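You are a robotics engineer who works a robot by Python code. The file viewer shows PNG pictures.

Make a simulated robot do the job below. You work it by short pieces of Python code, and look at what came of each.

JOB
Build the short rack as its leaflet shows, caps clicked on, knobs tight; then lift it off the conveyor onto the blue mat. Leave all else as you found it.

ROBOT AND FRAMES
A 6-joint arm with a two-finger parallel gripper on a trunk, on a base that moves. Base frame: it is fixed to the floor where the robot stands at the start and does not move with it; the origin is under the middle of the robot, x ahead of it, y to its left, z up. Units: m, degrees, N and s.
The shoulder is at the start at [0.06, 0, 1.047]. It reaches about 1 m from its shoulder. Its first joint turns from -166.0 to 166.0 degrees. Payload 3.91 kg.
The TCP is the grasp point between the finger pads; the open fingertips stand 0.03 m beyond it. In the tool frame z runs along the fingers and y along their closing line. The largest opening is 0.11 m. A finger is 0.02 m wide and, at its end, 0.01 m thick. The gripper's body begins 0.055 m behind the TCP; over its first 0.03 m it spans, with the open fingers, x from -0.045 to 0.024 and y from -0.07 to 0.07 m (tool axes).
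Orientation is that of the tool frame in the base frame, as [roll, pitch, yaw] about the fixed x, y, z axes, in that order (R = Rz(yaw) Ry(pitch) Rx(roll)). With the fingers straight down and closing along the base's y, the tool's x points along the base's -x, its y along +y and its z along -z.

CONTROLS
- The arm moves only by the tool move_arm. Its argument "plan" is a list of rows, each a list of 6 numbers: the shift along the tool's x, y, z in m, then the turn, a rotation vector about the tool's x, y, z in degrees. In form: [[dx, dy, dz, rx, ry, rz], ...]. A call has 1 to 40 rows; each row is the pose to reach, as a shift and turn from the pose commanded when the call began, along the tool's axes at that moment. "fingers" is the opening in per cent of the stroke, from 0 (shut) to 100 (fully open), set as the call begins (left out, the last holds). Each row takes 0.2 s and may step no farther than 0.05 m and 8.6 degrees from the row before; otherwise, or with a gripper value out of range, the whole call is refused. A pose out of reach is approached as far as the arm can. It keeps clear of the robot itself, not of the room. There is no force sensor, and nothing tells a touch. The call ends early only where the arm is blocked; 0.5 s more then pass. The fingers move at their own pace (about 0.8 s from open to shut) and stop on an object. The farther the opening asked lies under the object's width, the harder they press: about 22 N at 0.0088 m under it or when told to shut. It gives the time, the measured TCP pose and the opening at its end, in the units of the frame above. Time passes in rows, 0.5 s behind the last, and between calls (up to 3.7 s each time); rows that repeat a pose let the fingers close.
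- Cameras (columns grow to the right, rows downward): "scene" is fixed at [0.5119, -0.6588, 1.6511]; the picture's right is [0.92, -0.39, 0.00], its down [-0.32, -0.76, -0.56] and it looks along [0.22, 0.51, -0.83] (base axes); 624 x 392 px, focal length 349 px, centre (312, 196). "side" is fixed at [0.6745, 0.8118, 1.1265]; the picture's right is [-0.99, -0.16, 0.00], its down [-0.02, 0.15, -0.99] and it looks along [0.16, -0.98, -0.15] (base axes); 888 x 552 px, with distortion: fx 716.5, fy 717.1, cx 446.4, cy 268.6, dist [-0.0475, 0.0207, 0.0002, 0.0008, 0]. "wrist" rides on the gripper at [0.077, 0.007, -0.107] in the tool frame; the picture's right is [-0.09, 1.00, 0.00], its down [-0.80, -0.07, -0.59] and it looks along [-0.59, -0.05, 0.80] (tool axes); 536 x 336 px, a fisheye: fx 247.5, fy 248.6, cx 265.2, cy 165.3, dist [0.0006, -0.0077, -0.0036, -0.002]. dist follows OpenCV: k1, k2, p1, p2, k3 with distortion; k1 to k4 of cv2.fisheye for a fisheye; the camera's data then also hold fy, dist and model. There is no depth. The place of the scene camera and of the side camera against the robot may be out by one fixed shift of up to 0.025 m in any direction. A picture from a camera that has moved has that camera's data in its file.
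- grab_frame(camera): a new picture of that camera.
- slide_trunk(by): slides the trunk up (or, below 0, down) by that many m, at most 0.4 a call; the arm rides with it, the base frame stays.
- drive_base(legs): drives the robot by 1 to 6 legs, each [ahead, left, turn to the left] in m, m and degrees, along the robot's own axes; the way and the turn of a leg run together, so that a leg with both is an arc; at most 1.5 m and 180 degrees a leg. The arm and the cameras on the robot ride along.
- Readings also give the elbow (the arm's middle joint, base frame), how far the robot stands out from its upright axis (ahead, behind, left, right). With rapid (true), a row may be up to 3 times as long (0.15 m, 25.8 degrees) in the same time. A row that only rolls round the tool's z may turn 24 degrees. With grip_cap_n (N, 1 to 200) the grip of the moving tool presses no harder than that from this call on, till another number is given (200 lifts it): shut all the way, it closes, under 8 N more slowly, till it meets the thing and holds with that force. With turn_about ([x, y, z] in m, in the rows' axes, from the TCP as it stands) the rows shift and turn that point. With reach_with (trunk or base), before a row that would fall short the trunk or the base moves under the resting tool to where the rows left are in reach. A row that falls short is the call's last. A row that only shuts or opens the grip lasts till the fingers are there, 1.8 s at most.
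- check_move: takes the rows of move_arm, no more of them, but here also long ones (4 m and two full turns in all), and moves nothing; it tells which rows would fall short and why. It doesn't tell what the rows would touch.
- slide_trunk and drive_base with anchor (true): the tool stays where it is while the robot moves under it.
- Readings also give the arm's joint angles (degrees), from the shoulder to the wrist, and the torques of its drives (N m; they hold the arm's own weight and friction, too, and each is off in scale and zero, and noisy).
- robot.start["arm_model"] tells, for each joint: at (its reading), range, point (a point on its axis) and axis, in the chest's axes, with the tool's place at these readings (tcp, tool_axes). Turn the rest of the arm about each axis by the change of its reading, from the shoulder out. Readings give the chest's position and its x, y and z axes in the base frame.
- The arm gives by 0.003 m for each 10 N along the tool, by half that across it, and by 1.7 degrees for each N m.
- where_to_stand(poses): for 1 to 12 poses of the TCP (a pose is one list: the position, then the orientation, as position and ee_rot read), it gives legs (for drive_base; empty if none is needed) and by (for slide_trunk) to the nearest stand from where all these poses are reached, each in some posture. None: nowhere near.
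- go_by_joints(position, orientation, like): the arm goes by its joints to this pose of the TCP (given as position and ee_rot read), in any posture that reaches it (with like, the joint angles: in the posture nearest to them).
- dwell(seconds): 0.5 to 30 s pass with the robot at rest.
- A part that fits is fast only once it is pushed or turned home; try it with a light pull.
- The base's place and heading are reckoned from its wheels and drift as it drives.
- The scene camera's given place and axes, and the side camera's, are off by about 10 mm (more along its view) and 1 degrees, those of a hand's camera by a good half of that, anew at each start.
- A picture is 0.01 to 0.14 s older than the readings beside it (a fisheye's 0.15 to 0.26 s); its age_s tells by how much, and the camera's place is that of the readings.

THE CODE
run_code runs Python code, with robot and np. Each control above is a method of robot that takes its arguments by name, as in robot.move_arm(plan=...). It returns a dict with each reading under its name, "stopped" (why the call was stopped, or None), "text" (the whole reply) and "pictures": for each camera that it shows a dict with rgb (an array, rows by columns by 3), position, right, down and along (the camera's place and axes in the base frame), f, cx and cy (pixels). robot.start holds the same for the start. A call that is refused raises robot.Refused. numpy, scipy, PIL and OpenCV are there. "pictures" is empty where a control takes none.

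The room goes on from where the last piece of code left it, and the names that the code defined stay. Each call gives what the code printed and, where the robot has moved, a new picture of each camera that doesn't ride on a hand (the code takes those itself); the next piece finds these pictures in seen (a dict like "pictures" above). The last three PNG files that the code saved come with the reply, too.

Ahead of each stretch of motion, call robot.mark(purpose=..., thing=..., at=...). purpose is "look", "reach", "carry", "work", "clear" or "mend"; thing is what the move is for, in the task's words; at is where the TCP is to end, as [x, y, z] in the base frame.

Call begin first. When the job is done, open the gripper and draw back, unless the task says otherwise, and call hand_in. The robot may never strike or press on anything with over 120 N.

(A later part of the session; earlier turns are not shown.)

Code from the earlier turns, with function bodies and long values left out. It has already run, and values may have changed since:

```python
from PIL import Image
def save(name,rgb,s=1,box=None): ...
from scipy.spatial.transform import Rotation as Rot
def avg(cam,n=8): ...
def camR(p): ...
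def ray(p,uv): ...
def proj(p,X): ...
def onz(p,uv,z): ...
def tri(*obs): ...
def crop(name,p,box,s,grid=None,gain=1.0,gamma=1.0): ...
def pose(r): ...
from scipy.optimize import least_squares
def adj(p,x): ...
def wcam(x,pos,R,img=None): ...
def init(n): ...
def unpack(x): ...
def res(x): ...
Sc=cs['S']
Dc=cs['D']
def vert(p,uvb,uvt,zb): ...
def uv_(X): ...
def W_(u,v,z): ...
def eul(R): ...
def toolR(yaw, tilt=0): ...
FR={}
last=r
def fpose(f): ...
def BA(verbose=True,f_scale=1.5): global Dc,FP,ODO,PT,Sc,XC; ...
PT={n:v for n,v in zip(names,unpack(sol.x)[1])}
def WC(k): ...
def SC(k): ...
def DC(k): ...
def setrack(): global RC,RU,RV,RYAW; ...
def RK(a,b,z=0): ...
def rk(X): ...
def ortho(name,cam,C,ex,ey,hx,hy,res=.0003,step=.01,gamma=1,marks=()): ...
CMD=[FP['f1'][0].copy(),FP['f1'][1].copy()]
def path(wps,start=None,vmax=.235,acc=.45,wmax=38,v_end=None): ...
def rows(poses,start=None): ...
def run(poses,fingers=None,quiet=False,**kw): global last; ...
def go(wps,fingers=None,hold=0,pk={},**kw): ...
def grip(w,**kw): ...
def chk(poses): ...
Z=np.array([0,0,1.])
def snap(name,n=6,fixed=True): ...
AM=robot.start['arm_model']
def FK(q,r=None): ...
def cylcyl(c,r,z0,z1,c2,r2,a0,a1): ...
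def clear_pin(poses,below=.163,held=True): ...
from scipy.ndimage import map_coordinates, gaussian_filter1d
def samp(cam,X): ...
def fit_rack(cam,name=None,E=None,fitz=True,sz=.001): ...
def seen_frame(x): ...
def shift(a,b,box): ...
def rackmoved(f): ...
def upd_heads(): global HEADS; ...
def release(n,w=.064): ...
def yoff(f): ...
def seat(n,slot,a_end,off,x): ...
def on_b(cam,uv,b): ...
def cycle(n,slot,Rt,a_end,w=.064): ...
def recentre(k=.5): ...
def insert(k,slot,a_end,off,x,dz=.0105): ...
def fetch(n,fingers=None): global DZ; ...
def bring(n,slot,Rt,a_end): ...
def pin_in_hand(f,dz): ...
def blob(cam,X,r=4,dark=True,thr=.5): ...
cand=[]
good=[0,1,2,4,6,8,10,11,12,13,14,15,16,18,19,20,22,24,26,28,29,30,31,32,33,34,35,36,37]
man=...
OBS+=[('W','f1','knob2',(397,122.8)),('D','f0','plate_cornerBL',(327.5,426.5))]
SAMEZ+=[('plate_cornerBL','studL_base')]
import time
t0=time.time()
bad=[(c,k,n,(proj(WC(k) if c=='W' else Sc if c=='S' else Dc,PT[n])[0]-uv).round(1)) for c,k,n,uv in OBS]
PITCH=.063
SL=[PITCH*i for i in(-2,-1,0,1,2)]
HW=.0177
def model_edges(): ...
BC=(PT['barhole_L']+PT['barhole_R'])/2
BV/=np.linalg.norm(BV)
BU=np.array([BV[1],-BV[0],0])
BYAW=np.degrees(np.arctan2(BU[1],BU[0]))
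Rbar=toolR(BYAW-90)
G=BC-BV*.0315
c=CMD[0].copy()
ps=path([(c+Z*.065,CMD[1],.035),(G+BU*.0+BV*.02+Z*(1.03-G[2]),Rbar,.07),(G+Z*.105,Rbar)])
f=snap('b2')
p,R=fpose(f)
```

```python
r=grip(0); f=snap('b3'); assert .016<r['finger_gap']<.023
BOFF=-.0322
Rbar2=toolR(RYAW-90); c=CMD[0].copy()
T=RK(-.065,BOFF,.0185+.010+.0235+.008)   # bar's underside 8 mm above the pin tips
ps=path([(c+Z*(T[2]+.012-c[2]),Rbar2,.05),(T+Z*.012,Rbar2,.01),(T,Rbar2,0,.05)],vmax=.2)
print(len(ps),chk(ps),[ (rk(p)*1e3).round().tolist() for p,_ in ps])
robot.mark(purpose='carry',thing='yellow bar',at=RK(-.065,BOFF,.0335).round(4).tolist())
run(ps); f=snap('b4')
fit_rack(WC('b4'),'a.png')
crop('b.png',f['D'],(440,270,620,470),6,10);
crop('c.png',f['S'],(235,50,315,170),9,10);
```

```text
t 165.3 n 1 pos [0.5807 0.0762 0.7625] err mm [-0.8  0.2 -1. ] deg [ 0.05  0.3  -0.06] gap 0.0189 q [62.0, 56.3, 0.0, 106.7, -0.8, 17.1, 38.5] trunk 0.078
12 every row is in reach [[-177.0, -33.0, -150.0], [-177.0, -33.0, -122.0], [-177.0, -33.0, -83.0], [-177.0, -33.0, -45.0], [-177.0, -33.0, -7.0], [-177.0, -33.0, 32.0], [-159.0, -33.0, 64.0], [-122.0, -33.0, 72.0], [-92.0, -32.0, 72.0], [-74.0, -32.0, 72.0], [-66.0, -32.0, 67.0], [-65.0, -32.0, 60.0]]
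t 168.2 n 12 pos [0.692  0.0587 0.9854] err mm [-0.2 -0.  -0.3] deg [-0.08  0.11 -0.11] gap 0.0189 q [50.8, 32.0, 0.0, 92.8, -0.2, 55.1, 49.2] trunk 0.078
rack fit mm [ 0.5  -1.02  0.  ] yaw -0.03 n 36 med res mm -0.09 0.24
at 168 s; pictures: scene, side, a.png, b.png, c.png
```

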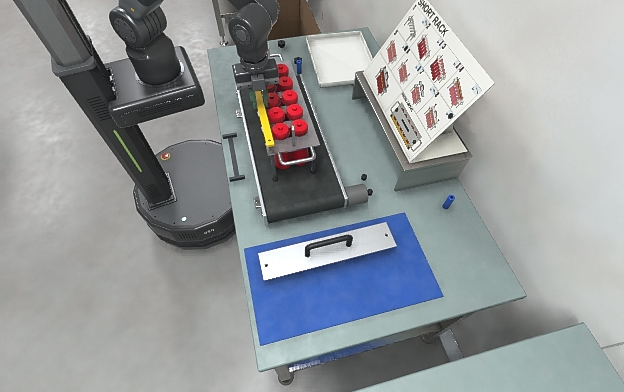

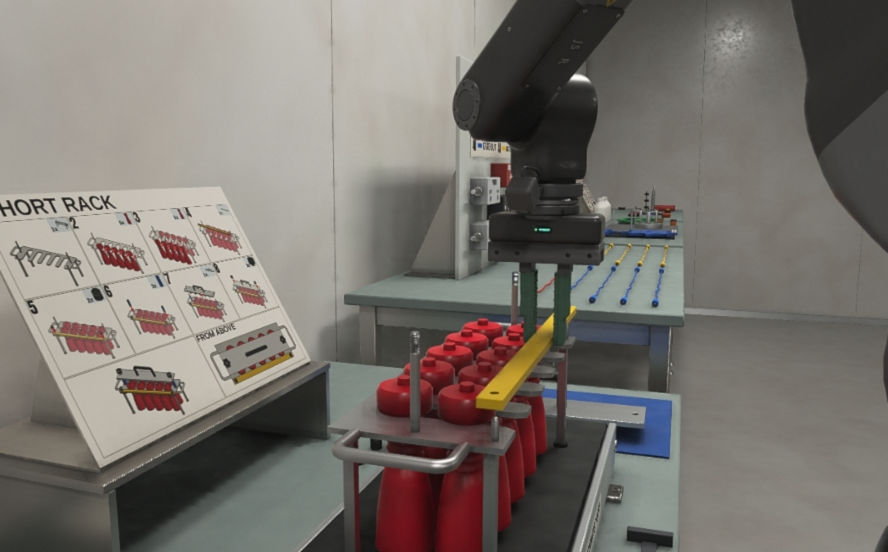

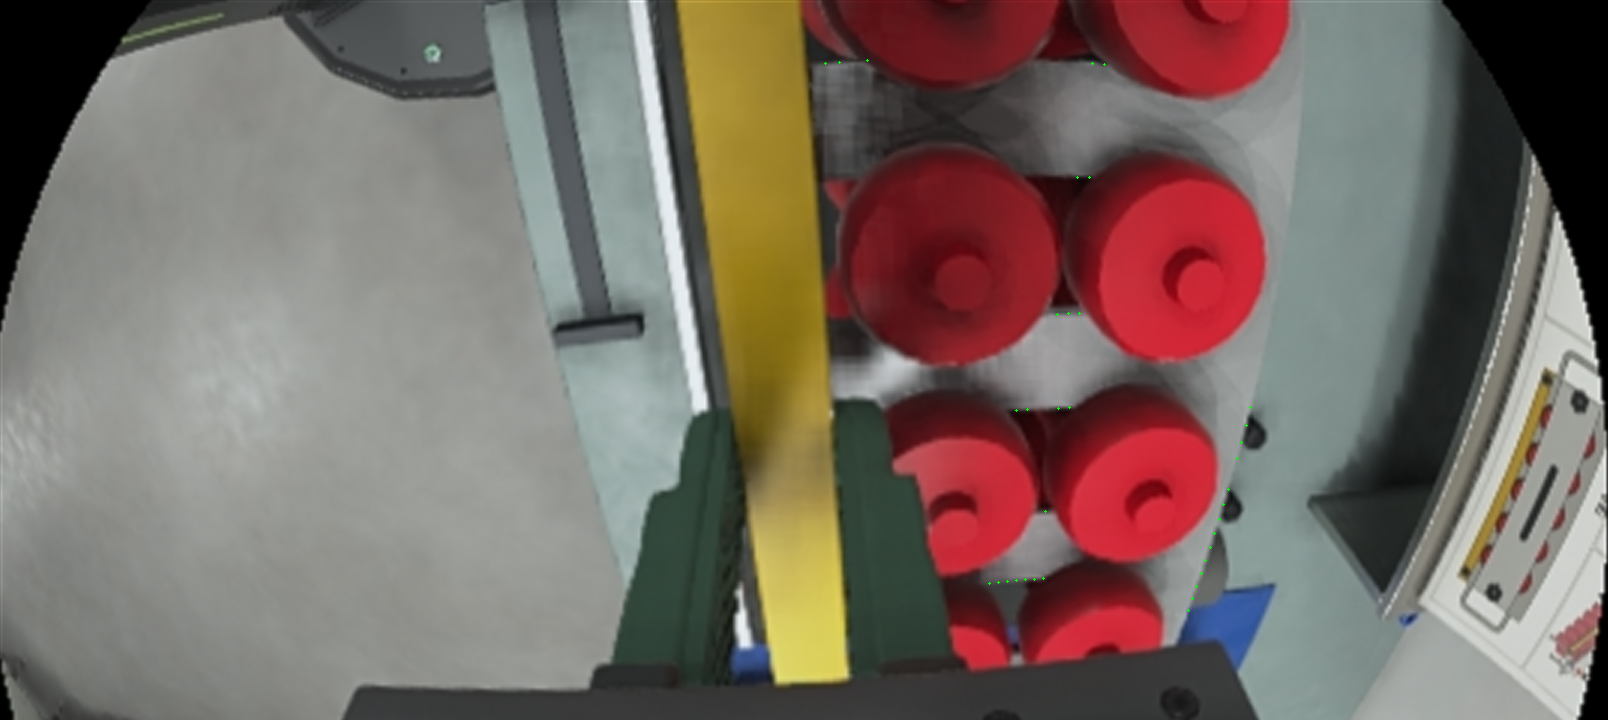

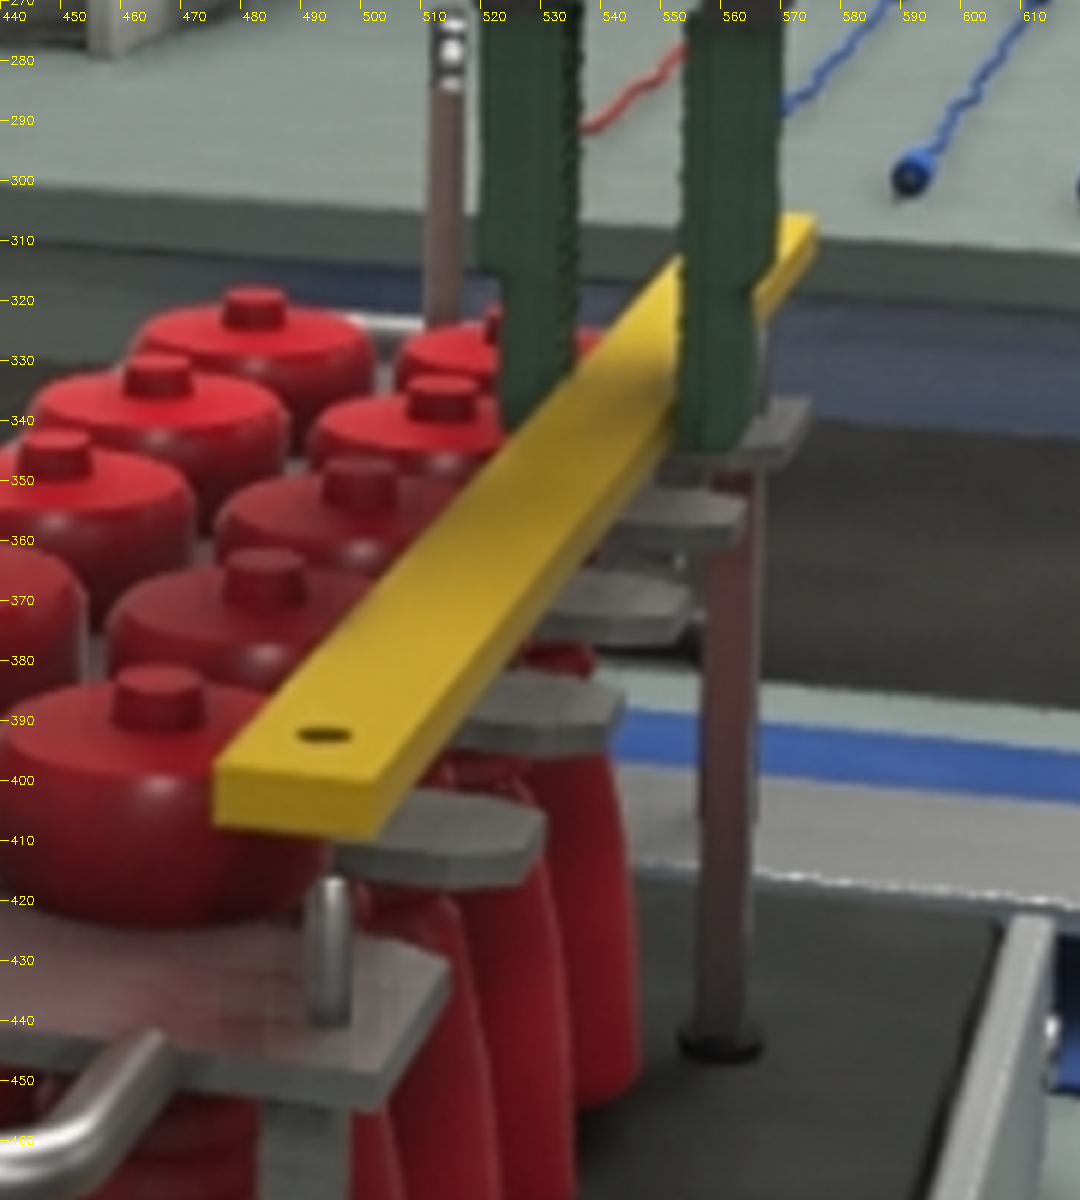

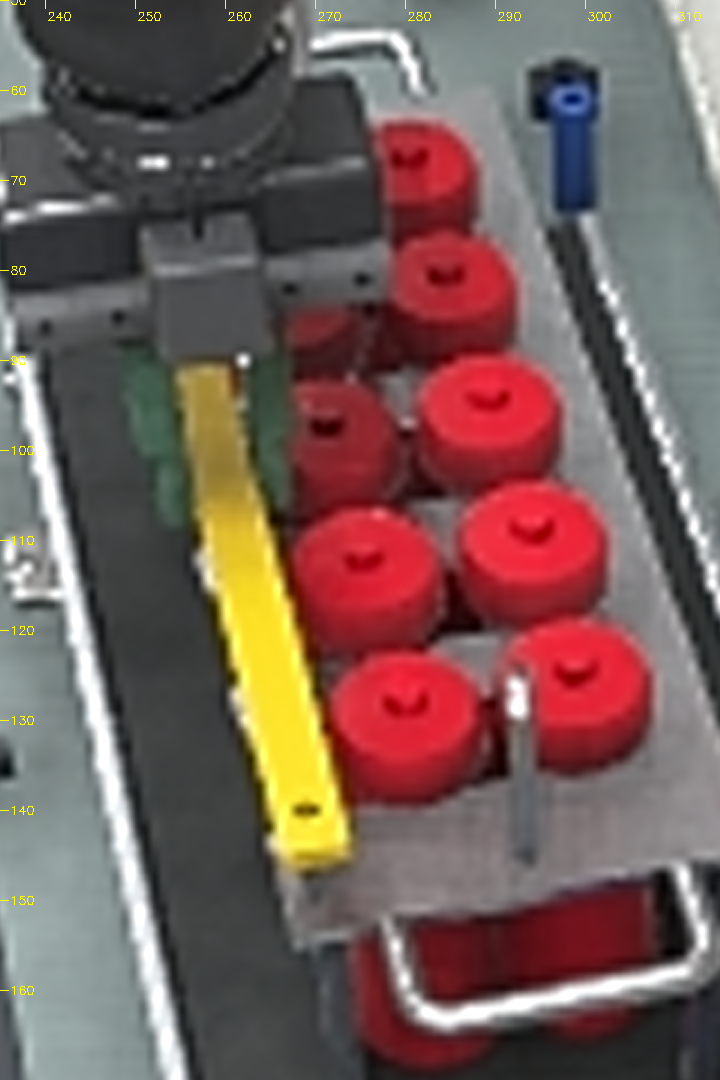

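```python
def bar_edges(cam,z):
    im,raw,xs,ys=ortho(None,cam,RK(-.065,0,z),RU,RV,.02,.1,.0001,None)
    yl=(raw[...,0]+raw[...,1])/2-raw[...,2]-np.abs(raw[...,0]-raw[...,1])*.7
    out=[]
    for b in np.r_[np.arange(-.1,-.06,.008),np.arange(-.012,.056,.008)]:
        i=np.argmin(abs(ys-b)); row=yl[max(i-10,0):i+10].mean(0); g=gaussian_filter1d(row,4,order=1)
        out.append((b,xs[:200][g[:200].argmax()],xs[200:][g[200:].argmin()]))
    return np.array(out)
f=FR['b4']; p,R=fpose(f); ztop=rk(p)[2]-.0225; print(rk(p),ztop)
e=bar_edges(WC('b4'),ztop); print((e*1e3).round(1)); print('centre line',np.polyfit(e[:,0],e[:,1:].mean(1),1),np.median(e[:,2]-e[:,1]))
print('left hole (side, b=.175)',on_b(Dc,(494,392.4),.175),' (b=.174)',on_b(Dc,(494,392.4),.174),'pin',on_b(Dc,(495,416),.175))
print('far corner',on_b(Dc,(575.8,305.8),-.19),'pinR',on_b(Dc,(566.5,323.3),-.175),'plate corner',on_b(Dc,(575,336.3),-.19))
print('right hole (scene)',rk(onz(Sc,(269,140),RC[2]+ztop)[0]),'pinR top',rk(onz(Sc,(269.5,144.5),RC[2]+.0185)[0]))
```

```text
[-0.064  -0.0326  0.06  ] 0.03751181468734096
[[-100.   -10.2   11.2]
 [ -92.    -9.7   10.5]
 [ -84.    -9.8   11. ]
 [ -76.    -9.8   11.4]
 [ -68.    -9.8   11.1]
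 [ -60.    -9.8   11.2]
 [ -12.    -9.3   10.9]
 [  -4.    -9.2   10.9]
 [   4.    -9.2   11.1]
 [  12.    -9.1   11. ]
 [  20.    -9.    11. ]
 [  28.    -9.    11.2]
 [  36.    -9.    11.2]
 [  44.    -9.    11.3]
 [  52.    -8.9   11.3]]
centre line [0.0043 0.0009] 0.02019999999999988
left hole (side, b=.175) [-0.0641  0.175   0.0377]  (b=.174) [-0.0639  0.174   0.0374] pin [-0.0652  0.175   0.0192]
far corner [-0.0744 -0.19    0.0384] pinR [-0.0657 -0.175   0.0189] plate corner [-0.0745 -0.19   -0.    ]
right hole (scene) [-0.0645 -0.1739  0.0375] pinR top [-0.0646 -0.1727  0.0185]
at 168 s; pictures: none, as the robot has not moved
```

```python
Rn=Rot.from_euler('z',.15,degrees=True).as_matrix()@CMD[1]; c=CMD[0]-RU*.0006
go([(c-Z*.006,Rn,0,.03),(c-Z*.029,Rn,0,.025)]); f=snap('b5'); print(last['joint torques'],rk(fpose(f)[0])); rackmoved(f)
crop('a.png',f['W'],(160,0,460,240),4,20)
crop('b.png',f['D'],(440,270,620,470),6,10);
crop('c.png',f['S'],(235,50,315,170),9,10);
```

```text
t 169.5 n 6 pos [0.6915 0.0584 0.9571] err mm [-0.1 -0.4  0.4] deg [-0.   -0.   -0.26] gap 0.0189 q [50.9, 34.8, 0.0, 94.4, 0.0, 50.9, 48.9] trunk 0.078
[-0.81, -23.03, -0.5, -6.24, -1.61, -0.48, 0.19] [-0.065  -0.0324  0.0319]
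rack shift px: legL [ 0.06 -4.08  0.97] footR [ 0.01 -0.04  0.97] scene handleR [0.07 0.01 0.98] scene foot [-0.03 -0.02  0.86]
at 170 s; pictures: scene, side, a.png, b.png, c.png
```

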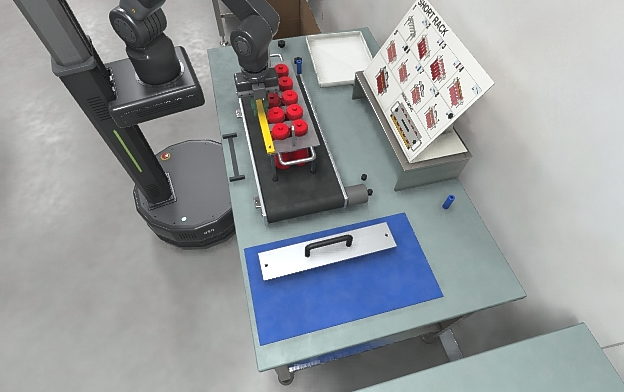

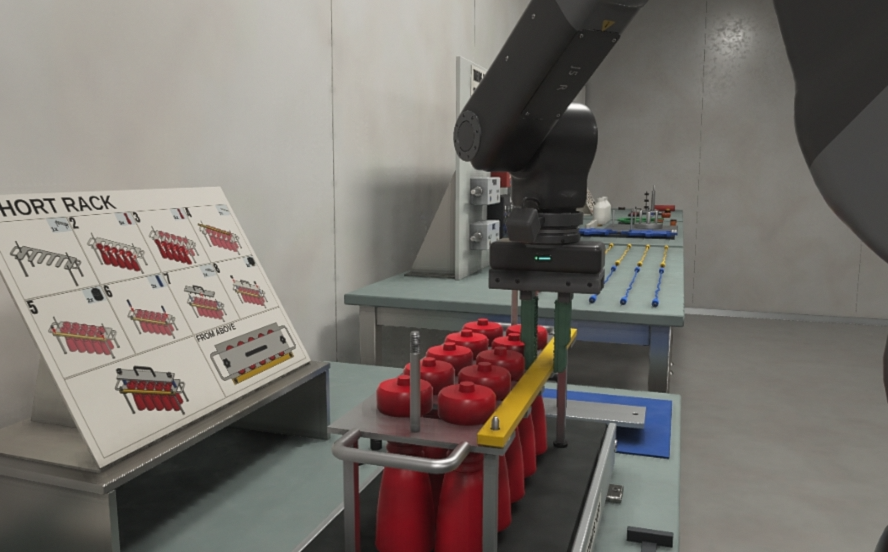

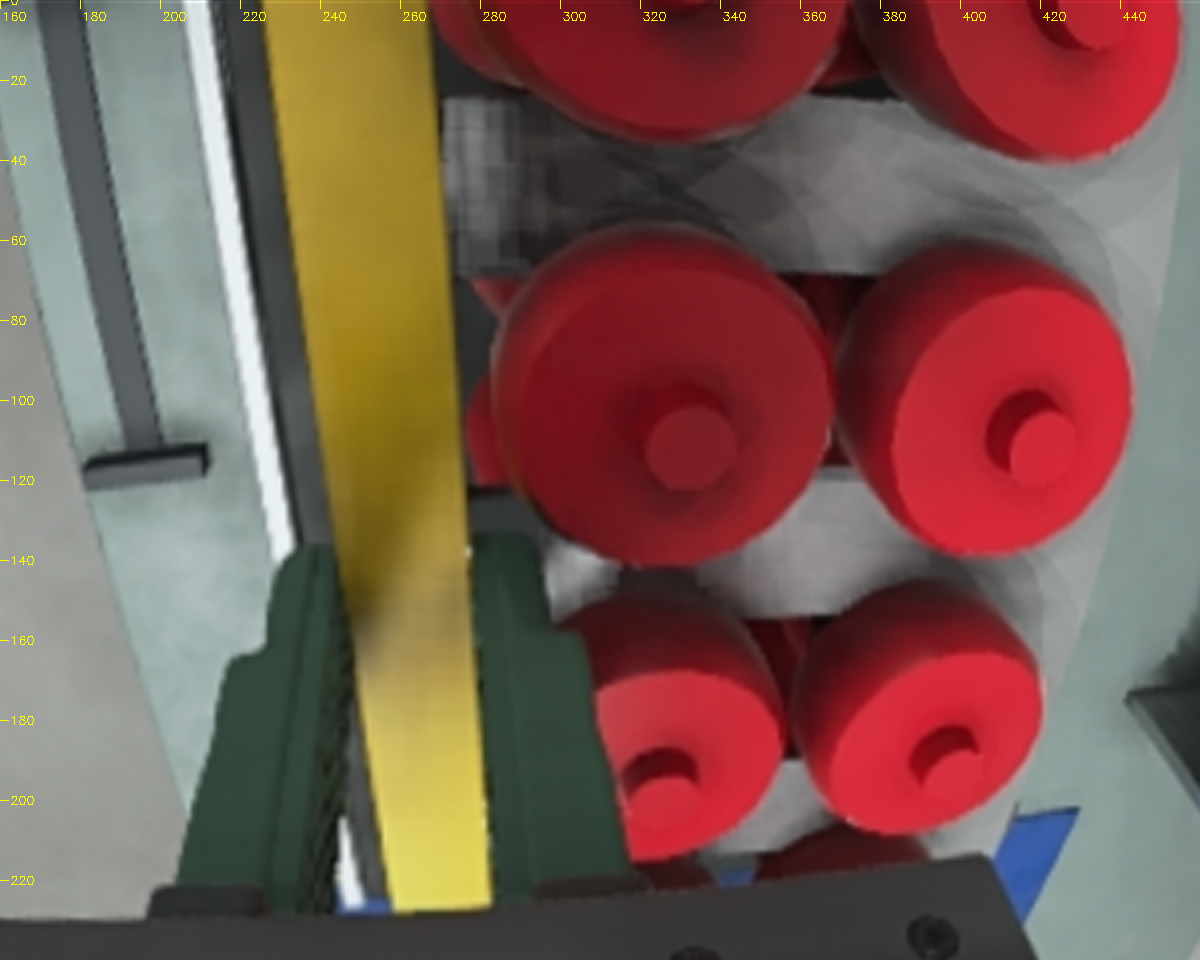

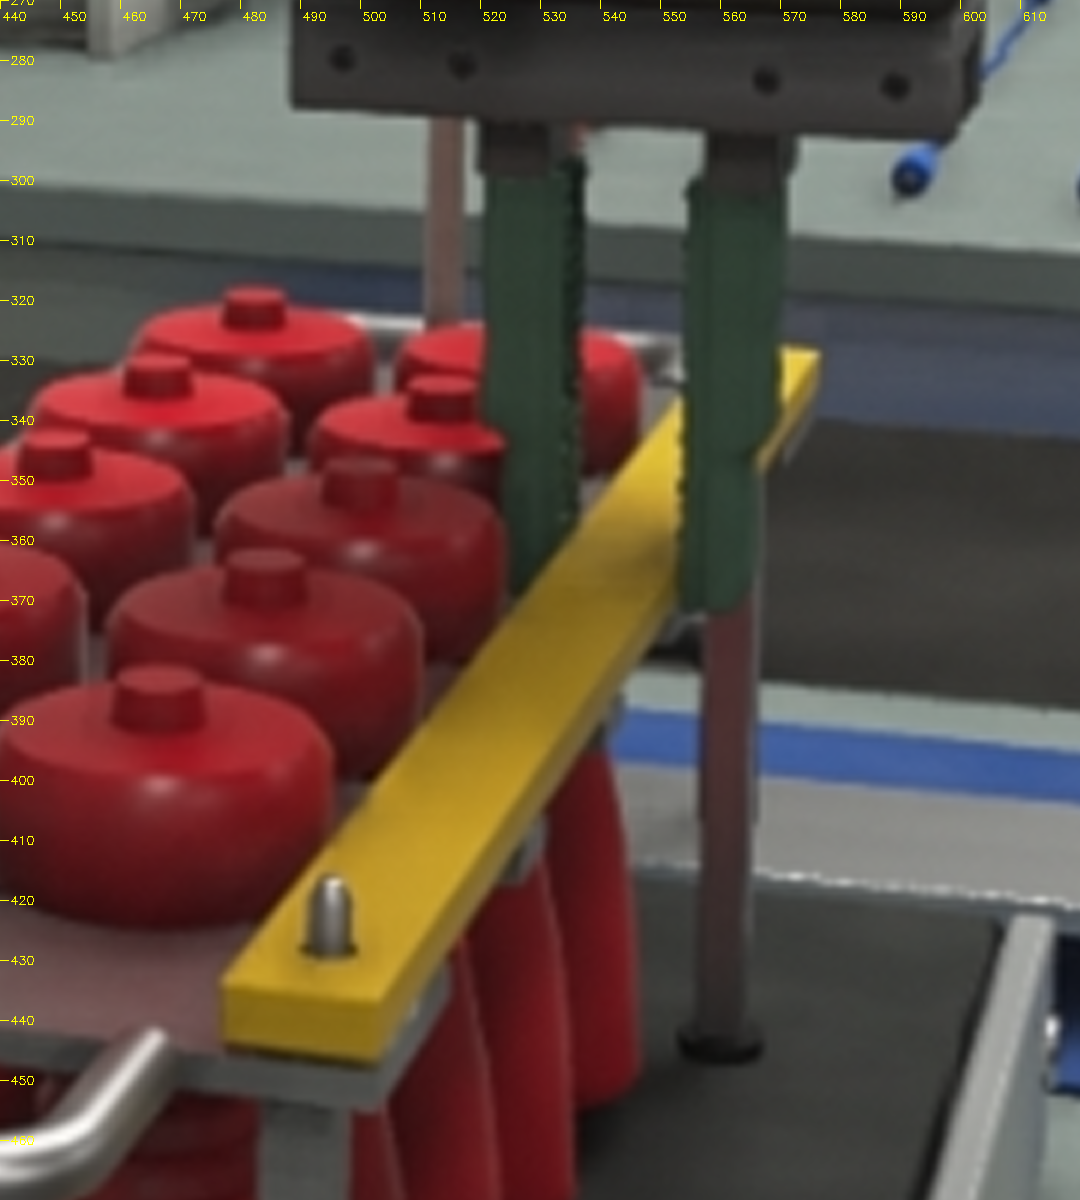

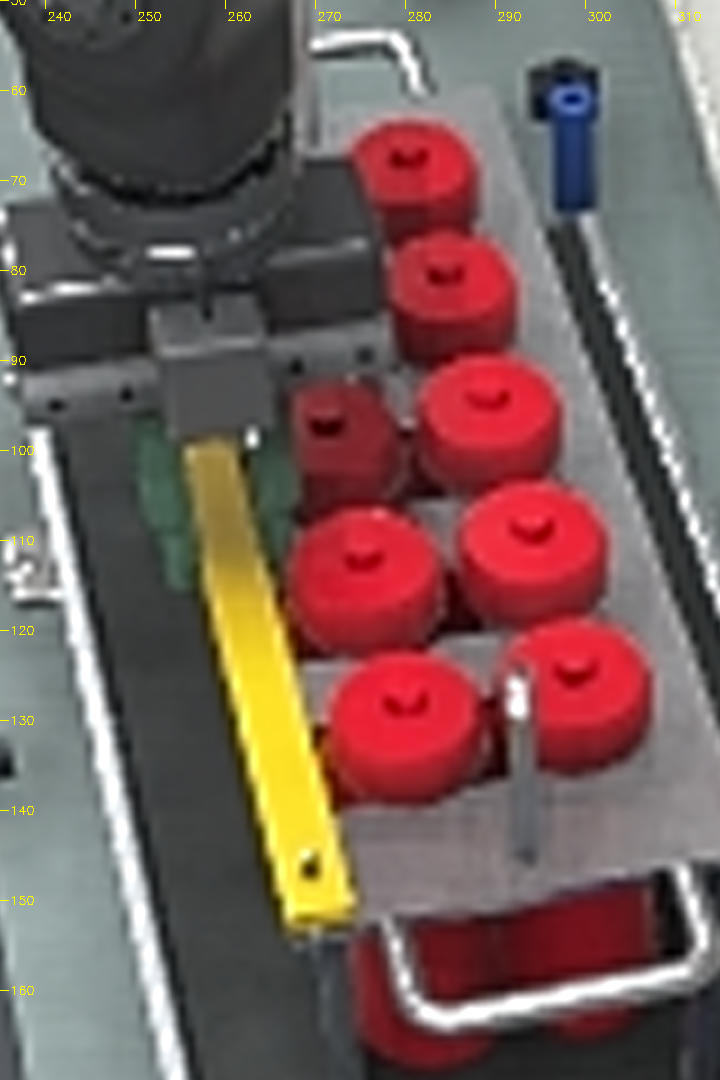

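```python
S_=SC('f0');D_=DC('f0')
def T3(*o): X,e=tri(*o); return rk(X).round(4),X.round(4),[q.tolist() for q in e]
print('cap1',T3((S_,(363.5,176.6)),(WC('f1'),(143.9,126.4)),(WC('f5'),(350,153.8))))
print('cap2',T3((S_,(369.5,191.6)),(WC('f1'),(124,125.4))))
print('sleeveR',rk(vert(S_,(445,206),(451,196.8),.718)[1]),rk(onz(S_,(451,196.8),.7752)[0]),T3((S_,(451,196.8)),(WC('f1'),(106.5,194))))
print('leaf BR',T3((S_,(410.5,161.5)),(D_,(311,362)),(WC('f1'),(113.5,186.5))))
print('leaf TR',T3((S_,(494.5,82.5)),(D_,(220,187))))
print('leaf BL',T3((S_,(363,73)),(D_,(100,467))))
print('shelf top FR',T3((S_,(403.5,170.5)),(D_,(329.5,363)),(WC('f1'),(107.5,177.5))))
print('shelf foot',rk(onz(S_,(394,189.5),.718)[0]),'shelf back',rk(onz(S_,(472.5,156),.835)[0]))
print('motor',rk(onz(WC('f1'),[(100,126.5),(120.5,121)],.755)[0]),rk(onz(WC('f1'),(120.5,121),.755)[0]))
print('rail',rk(onz(S_,(345.5,198),.79)[0]),rk(onz(S_,(264,214),.79)[0]),rk(onz(S_,(236.5,84),.79)[0]))
crop('a.png',FR['b2']['D'],(520,0,888,552),2.2,20,gamma=.7)
crop('b.png',FR['g9o']['S'],(100,0,420,160),4.5,20,gamma=.8)
tiles=[]
for k in('f1','f4','f5','p2','s2','s3','s4','b4'):
    c=WC(k); X=tri((S_,(363.5,176.6)),(WC('f1'),(143.9,126.4)))[0]; uv=proj(c,X)[0]; x0,y0=int(uv[0])-14,int(uv[1])-14
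    tiles.append(crop(None,c,(x0,y0,x0+28,y0+28),12,gamma=.55))
Image.fromarray(np.vstack([np.hstack(tiles[:4]),np.hstack(tiles[4:])])).save('c.png')
```

```text
cap1 (array([ 0.2253, -0.1918, -0.1982]), array([ 0.9533, -0.1452,  0.7275]), [[0.0, -0.0], [0.0, -0.1], [0.1, 0.1]])
cap2 (array([ 0.2244, -0.2521, -0.1984]), array([ 0.9428, -0.2046,  0.7273]), [[-0.0, 0.0], [0.0, 0.1]])
sleeveR [ 0.4411 -0.3556 -0.1538] [ 0.439  -0.3573 -0.1505] (array([ 0.439 , -0.3569, -0.1524]), array([ 1.1379, -0.3423,  0.7733]), [[-0.3, 0.2], [0.1, 0.3]])
leaf BR (array([ 0.331 , -0.2525, -0.0817]), array([ 1.048 , -0.222 ,  0.8441]), [[-0.8, 1.2], [-1.2, -2.3], [0.8, 0.1]])
leaf TR (array([ 0.4794, -0.2508,  0.178 ]), array([ 1.1947, -0.2441,  1.1037]), [[-0.4, 0.6], [-0.6, -0.8]])
leaf BL (array([ 0.3306,  0.1663, -0.0823]), array([1.1145, 0.1915, 0.8434]), [[0.1, -0.1], [0.4, 0.2]])
shelf top FR (array([ 0.3073, -0.2696, -0.0889]), array([ 1.0218, -0.2351,  0.8369]), [[0.4, -0.3], [-0.3, -0.1], [-0.1, -0.7]])
shelf foot [ 0.308  -0.2582 -0.2077] shelf back [ 0.5325 -0.2685 -0.0907]
motor [ 0.2129 -0.3118 -0.1707] [ 0.1966 -0.2414 -0.1707]
rail [ 0.125  -0.2931 -0.1357] [-0.1161 -0.2883 -0.1357] [-0.1152  0.2787 -0.1357]
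at 170 s; pictures: a.png, b.png, c.png
```

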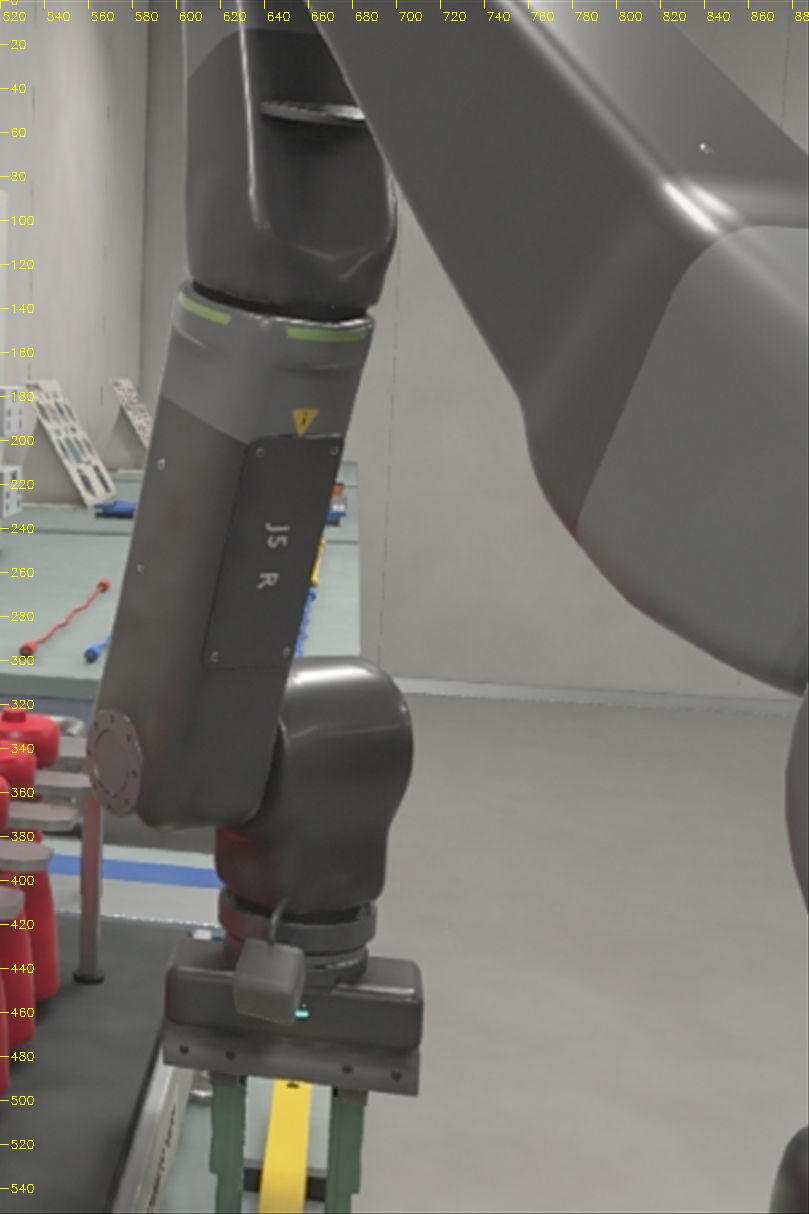

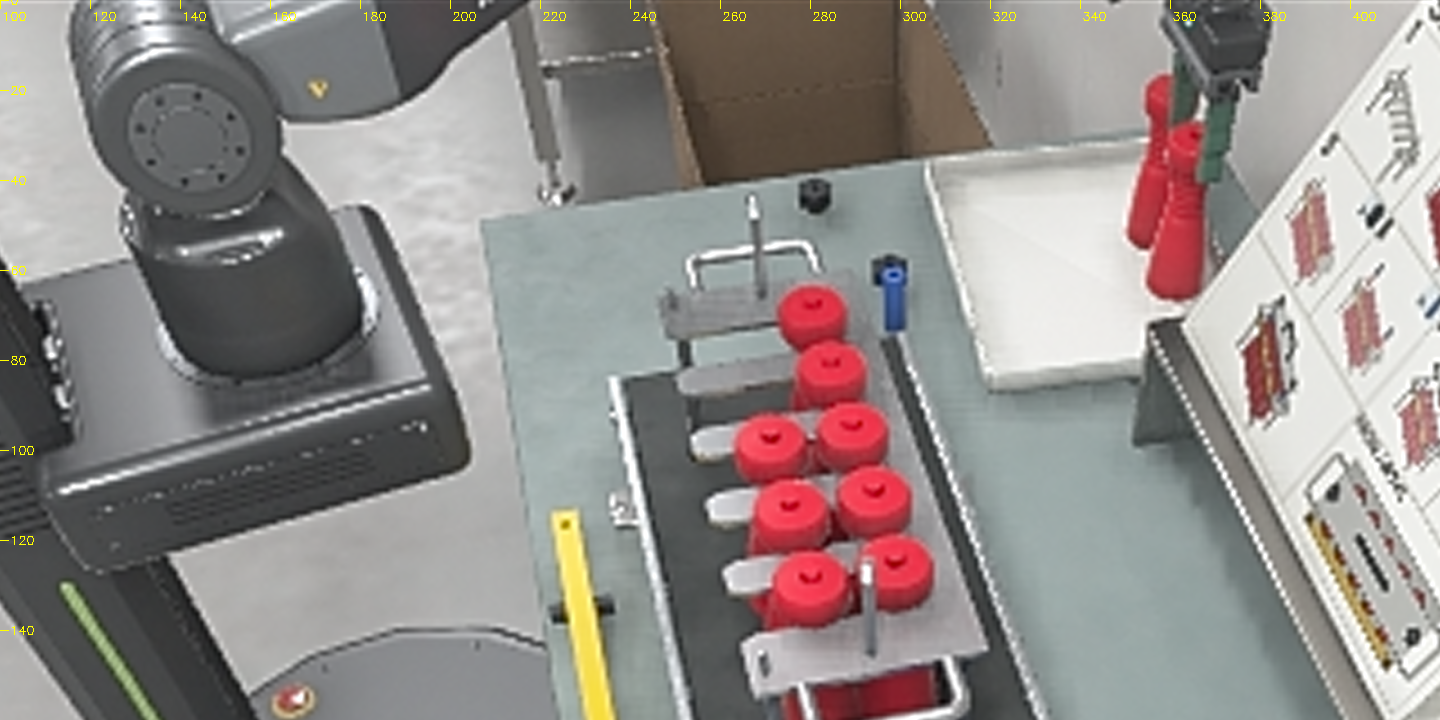

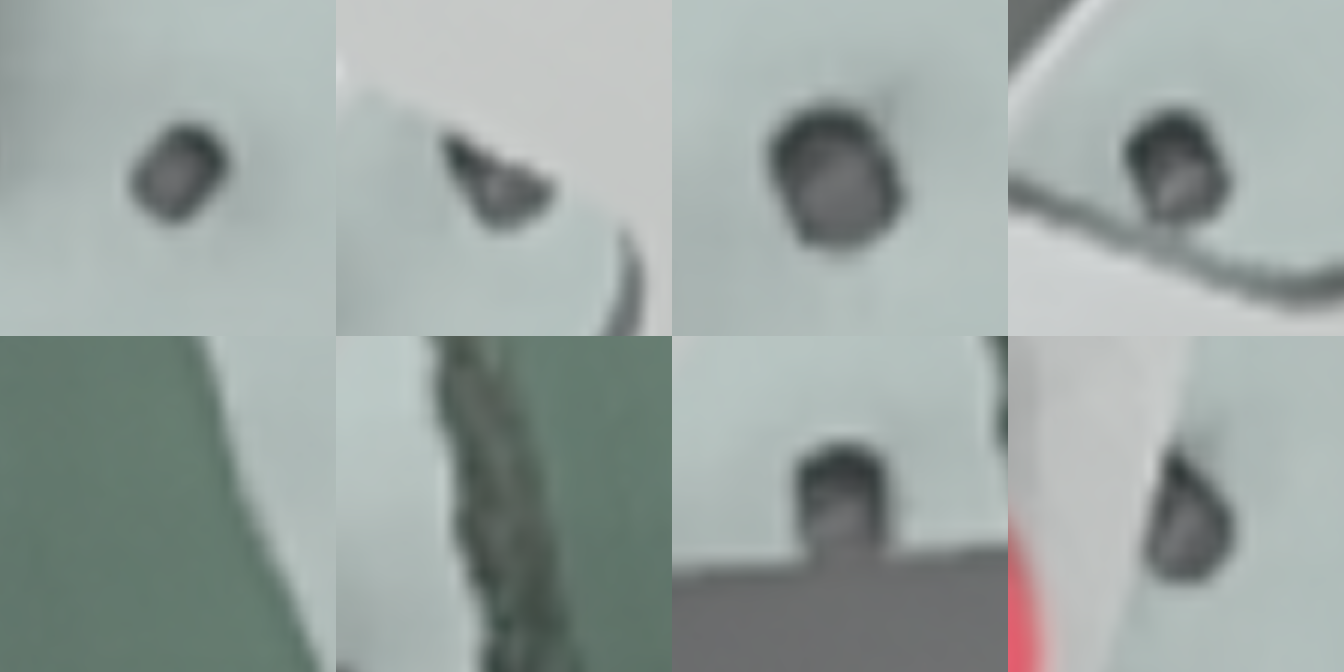

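```python
JI=[0,1,3,4,5,6]
def chain(q):
    T=np.eye(4); Ts=[]
    for a0,pt,ax,a in zip(AM['at'],AM['point'],AM['axis'],q):
        ax=np.array(ax,float)
        if ax.any():
            R=Rot.from_rotvec(ax/np.linalg.norm(ax)*np.radians(a-a0)).as_matrix(); M=np.eye(4); M[:3,:3]=R; M[:3,3]=np.array(pt)-R@pt; T=T@M
        Ts.append(T)
    return Ts
def IK(p,R,chest,q0=None,head=.6):
    C=Rot.from_euler('z',head,degrees=True).as_matrix(); pl=C.T@(p-chest); Rl=C.T@R
    if q0 is None:
        d=pl[:2]-[.06,0]; h=np.degrees(np.arctan2(d[1],d[0]))+7; yw=np.degrees(np.arctan2(-Rl[1,0],-Rl[0,0]))
        q0=[-h,50,0,70,0,60,(h-yw+180)%360-180]
    def rs(x):
        q=np.zeros(7); q[JI]=x; a,b=FK(q); return np.r_[a-pl,.2*Rot.from_matrix(b@Rl.T).as_rotvec()]
    rg=np.array(AM['range'])[JI]; s=least_squares(rs,np.clip(np.array(q0,float)[JI],rg[:,0]+.1,rg[:,1]-.1),bounds=(rg[:,0],rg[:,1]),x_scale=30)
    q=np.zeros(7); q[JI]=s.x; return q,np.linalg.norm(s.fun)
Pt=np.array(AM['point']); ax6=np.array(AM['axis'][5]); A0=np.array(AM['tool_axes']).T; tcp0=np.array(AM['tcp'])
def seg(a,b,r,n): return [(a+(b-a)*t,r) for t in np.linspace(0,1,n)]
LINKS=[('upper',1,seg(Pt[1],Pt[3],.085,10)),('fore',4,seg(Pt[4]-np.array(AM['axis'][4])*.08,Pt[5]+ax6*.065,.047,10)+seg(Pt[5]+ax6*.075,Pt[5],.038,4)),('wrist',5,seg(Pt[5],Pt[5]-Z*.09,.043,4)),
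 ('hand',6,[(tcp0+A0@np.array([x,y,z]),.012) for x in(-.013,.013) for y in(-.06,-.03,0,.03,.06) for z in(-.066,-.1)]+[(tcp0+A0@np.array([-.035,y,z]),.012) for y in(-.015,.015) for z in(-.066,-.09)]),('cam',6,[(tcp0+A0@np.array([.098,.01,-.114]),.022)])]
def dbox(P,lo,hi): d=np.maximum(np.maximum(lo-P,P-hi),0); return np.linalg.norm(d,axis=1)
def obst(P):
    P=np.array([rk(p) for p in P]); o={}
    o['rack']=dbox(P,np.array([-.075,-.23,-.14]),np.array([.07,.23,.03]))
    o['studs']=np.minimum(*[dbox(P,np.array([-.005,s*.175-.005,0]),np.array([.005,s*.175+.005,.08])) for s in(-1,1)])
    o['conv']=dbox(P,np.array([-.122,-.31,-.21]),np.array([.13,.3,-.134])); o['motor']=dbox(P,np.array([.12,-.31,-.21]),np.array([.207,-.24,-.138]))
    o['shelf']=dbox(P,np.array([.305,-.272,-.21]),np.array([.535,.185,-.085])); o['table']=P[:,2]+.2077
    e=np.array([.1484,.2597]); L=np.linalg.norm(e); e/=L; d=P[:,[0,2]]-[.331,-.082]; s=d@e; n=d@[e[1],-e[0]]
    o['leaf']=dbox(np.c_[s,P[:,1],n],np.array([0,-.254,0]),np.array([L,.168,.08]))
    return o
def clearance(q,chest,head=.6):
    Ts=chain(q); C=Rot.from_euler('z',head,degrees=True).as_matrix(); out=[]
    for nm,j,sp in LINKS:
        P=np.array([C@(Ts[j][:3,:3]@p+Ts[j][:3,3])+chest for p,_ in sp]); r=np.array([r for _,r in sp])
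        for k,d in obst(P).items(): out.append((round(float((d-r).min()),3),nm,k))
    return sorted(out)[:3]
CH1=np.array([.393,.4497,1.0467]); print(rk(CH1))
print('check b2',clearance(FR['b2']['r']['joint angles'],CH1))
SLR=np.array([1.138,-.3425,.775])
for db in(-.33,-.43,-.53,-.63):
    ch=CH1+RV*db; best=[]
    for yw in(0,20,40,60):
        for tl in(15,20,25,30,35,40):
            R=toolR(RYAW+yw,tl); p=SLR-Z*.012-R[:,2]*.02
            q,e=IK(p,R,ch)
            if e<1e-3 and q[3]>15: best.append((tl,yw,q.round().tolist(),clearance(q,ch)[:2]))
    print('b',rk(ch)[1].round(3))
    for b in sorted(best)[:7]: print('   ',b)
```

```text
[-0.4228  0.306   0.121 ]
check b2 [(0.007, 'fore', 'rack'), (0.026, 'hand', 'conv'), (0.031, 'hand', 'rack')]
b -0.024
    (35, 0, [32.0, 88.0, 0.0, 18.0, 19.0, 43.0, -33.0], [(0.013, 'hand', 'shelf'), (0.017, 'upper', 'studs')])
    (40, 0, [33.0, 86.0, 0.0, 23.0, 25.0, 36.0, -39.0], [(0.013, 'hand', 'shelf'), (0.025, 'fore', 'studs')])
b -0.124
    (20, 0, [23.0, 88.0, 0.0, 16.0, 6.0, 57.0, -16.0], [(0.001, 'fore', 'leaf'), (0.013, 'hand', 'shelf')])
    (25, 0, [24.0, 85.0, 0.0, 24.0, 8.0, 48.0, -18.0], [(0.009, 'fore', 'leaf'), (0.013, 'hand', 'shelf')])
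    (25, 20, [26.0, 88.0, 0.0, 15.0, 17.0, 58.0, -43.0], [(0.021, 'upper', 'studs'), (0.026, 'hand', 'shelf')])
    (30, 0, [24.0, 83.0, 0.0, 29.0, 11.0, 39.0, -21.0], [(0.013, 'hand', 'shelf'), (0.017, 'fore', 'leaf')])
    (30, 20, [27.0, 86.0, 0.0, 20.0, 23.0, 52.0, -48.0], [(0.028, 'hand', 'shelf'), (0.033, 'upper', 'studs')])
    (35, 0, [25.0, 81.0, 0.0, 34.0, 16.0, 32.0, -26.0], [(0.013, 'hand', 'shelf'), (0.026, 'fore', 'leaf')])
    (35, 20, [28.0, 84.0, 0.0, 24.0, 29.0, 47.0, -54.0], [(0.03, 'hand', 'shelf'), (0.043, 'upper', 'studs')])
b -0.224
    (15, 0, [16.0, 86.0, 0.0, 20.0, 2.0, 59.0, -7.0], [(-0.004, 'fore', 'leaf'), (0.013, 'hand', 'shelf')])
    (15, 20, [17.0, 87.0, 0.0, 16.0, 8.0, 64.0, -30.0], [(0.014, 'fore', 'leaf'), (0.021, 'hand', 'shelf')])
    (20, 0, [16.0, 83.0, 0.0, 28.0, 3.0, 49.0, -8.0], [(0.003, 'fore', 'leaf'), (0.013, 'hand', 'shelf')])
    (20, 20, [18.0, 84.0, 0.0, 23.0, 11.0, 56.0, -33.0], [(0.023, 'hand', 'shelf'), (0.026, 'fore', 'leaf')])
    (25, 0, [16.0, 81.0, 0.0, 34.0, 4.0, 41.0, -9.0], [(0.012, 'fore', 'leaf'), (0.013, 'hand', 'shelf')])
    (25, 20, [19.0, 82.0, 0.0, 28.0, 16.0, 49.0, -37.0], [(0.026, 'hand', 'shelf'), (0.038, 'fore', 'leaf')])
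    (25, 40, [21.0, 86.0, 0.0, 18.0, 22.0, 61.0, -59.0], [(0.043, 'hand', 'shelf'), (0.061, 'hand', 'leaf')])
b -0.324
    (15, 0, [8.0, 83.0, 0.0, 26.0, -0.0, 55.0, 2.0], [(-0.001, 'fore', 'leaf'), (0.013, 'hand', 'shelf')])
    (15, 20, [10.0, 84.0, 0.0, 23.0, 6.0, 59.0, -22.0], [(0.016, 'fore', 'leaf'), (0.021, 'hand', 'shelf')])
    (15, 40, [11.0, 86.0, 0.0, 18.0, 11.0, 65.0, -45.0], [(0.031, 'fore', 'leaf'), (0.034, 'hand', 'shelf')])
    (20, 0, [8.0, 81.0, 0.0, 33.0, -1.0, 46.0, 2.0], [(0.008, 'fore', 'leaf'), (0.013, 'hand', 'shelf')])
    (20, 20, [10.0, 81.0, 0.0, 30.0, 9.0, 50.0, -25.0], [(0.023, 'hand', 'shelf'), (0.027, 'fore', 'leaf')])
    (20, 40, [12.0, 84.0, 0.0, 23.0, 16.0, 59.0, -49.0], [(0.039, 'hand', 'shelf'), (0.046, 'fore', 'leaf')])
    (25, 0, [8.0, 79.0, 0.0, 39.0, -1.0, 37.0, 2.0], [(0.013, 'hand', 'shelf'), (0.017, 'fore', 'leaf')])
at 170 s; pictures: none, as the robot has not moved
```

```python
robot.mark(purpose='clear',thing='yellow bar',at=CMD[0].round(4).tolist())
grip(.026,quiet=True)
CAP1=RK(.2253,-.1918,-.1982); CAP2=RK(.2244,-.2521,-.1984)
R0c=toolR(RYAW); c=CMD[0].copy(); H=RK(.13,-.15,.125)
ps=path([(c+Z*.10,CMD[1],.055),(H,R0c)])
print(len(ps),chk(ps),[(rk(p)*1e3).round().tolist() for p,_ in ps])
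robot.mark(purpose='reach',thing='cap 1',at=(CAP1+Z*.025).round(4).tolist())
run(ps,.026); f=snap('d1')
crop('a.png',f['W'],(0,0,536,240),3,20);
crop('b.png',f['D'],(360,280,600,470),5,10);
```

```text
17 every row is in reach [[-66.0, -32.0, 44.0], [-66.0, -32.0, 74.0], [-55.0, -39.0, 115.0], [-43.0, -46.0, 125.0], [-33.0, -52.0, 128.0], [-20.0, -60.0, 130.0], [-4.0, -69.0, 129.0], [12.0, -79.0, 129.0], [29.0, -89.0, 128.0], [45.0, -99.0, 128.0], [61.0, -109.0, 127.0], [77.0, -118.0, 127.0], [94.0, -128.0, 126.0], [109.0, -137.0, 126.0], [120.0, -144.0, 125.0], [127.0, -148.0, 125.0], [130.0, -150.0, 125.0]]
t 174.8 n 17 pos [ 0.8655 -0.0882  1.0491] err mm [-0.4  0.5 -1.6] deg [ 0.15  0.28 -0.51] gap 0.0261 q [47.5, 54.2, 0.0, 41.0, -0.1, 85.0, -37.3] trunk 0.078
at 175 s; pictures: scene, side, a.png, b.png
```

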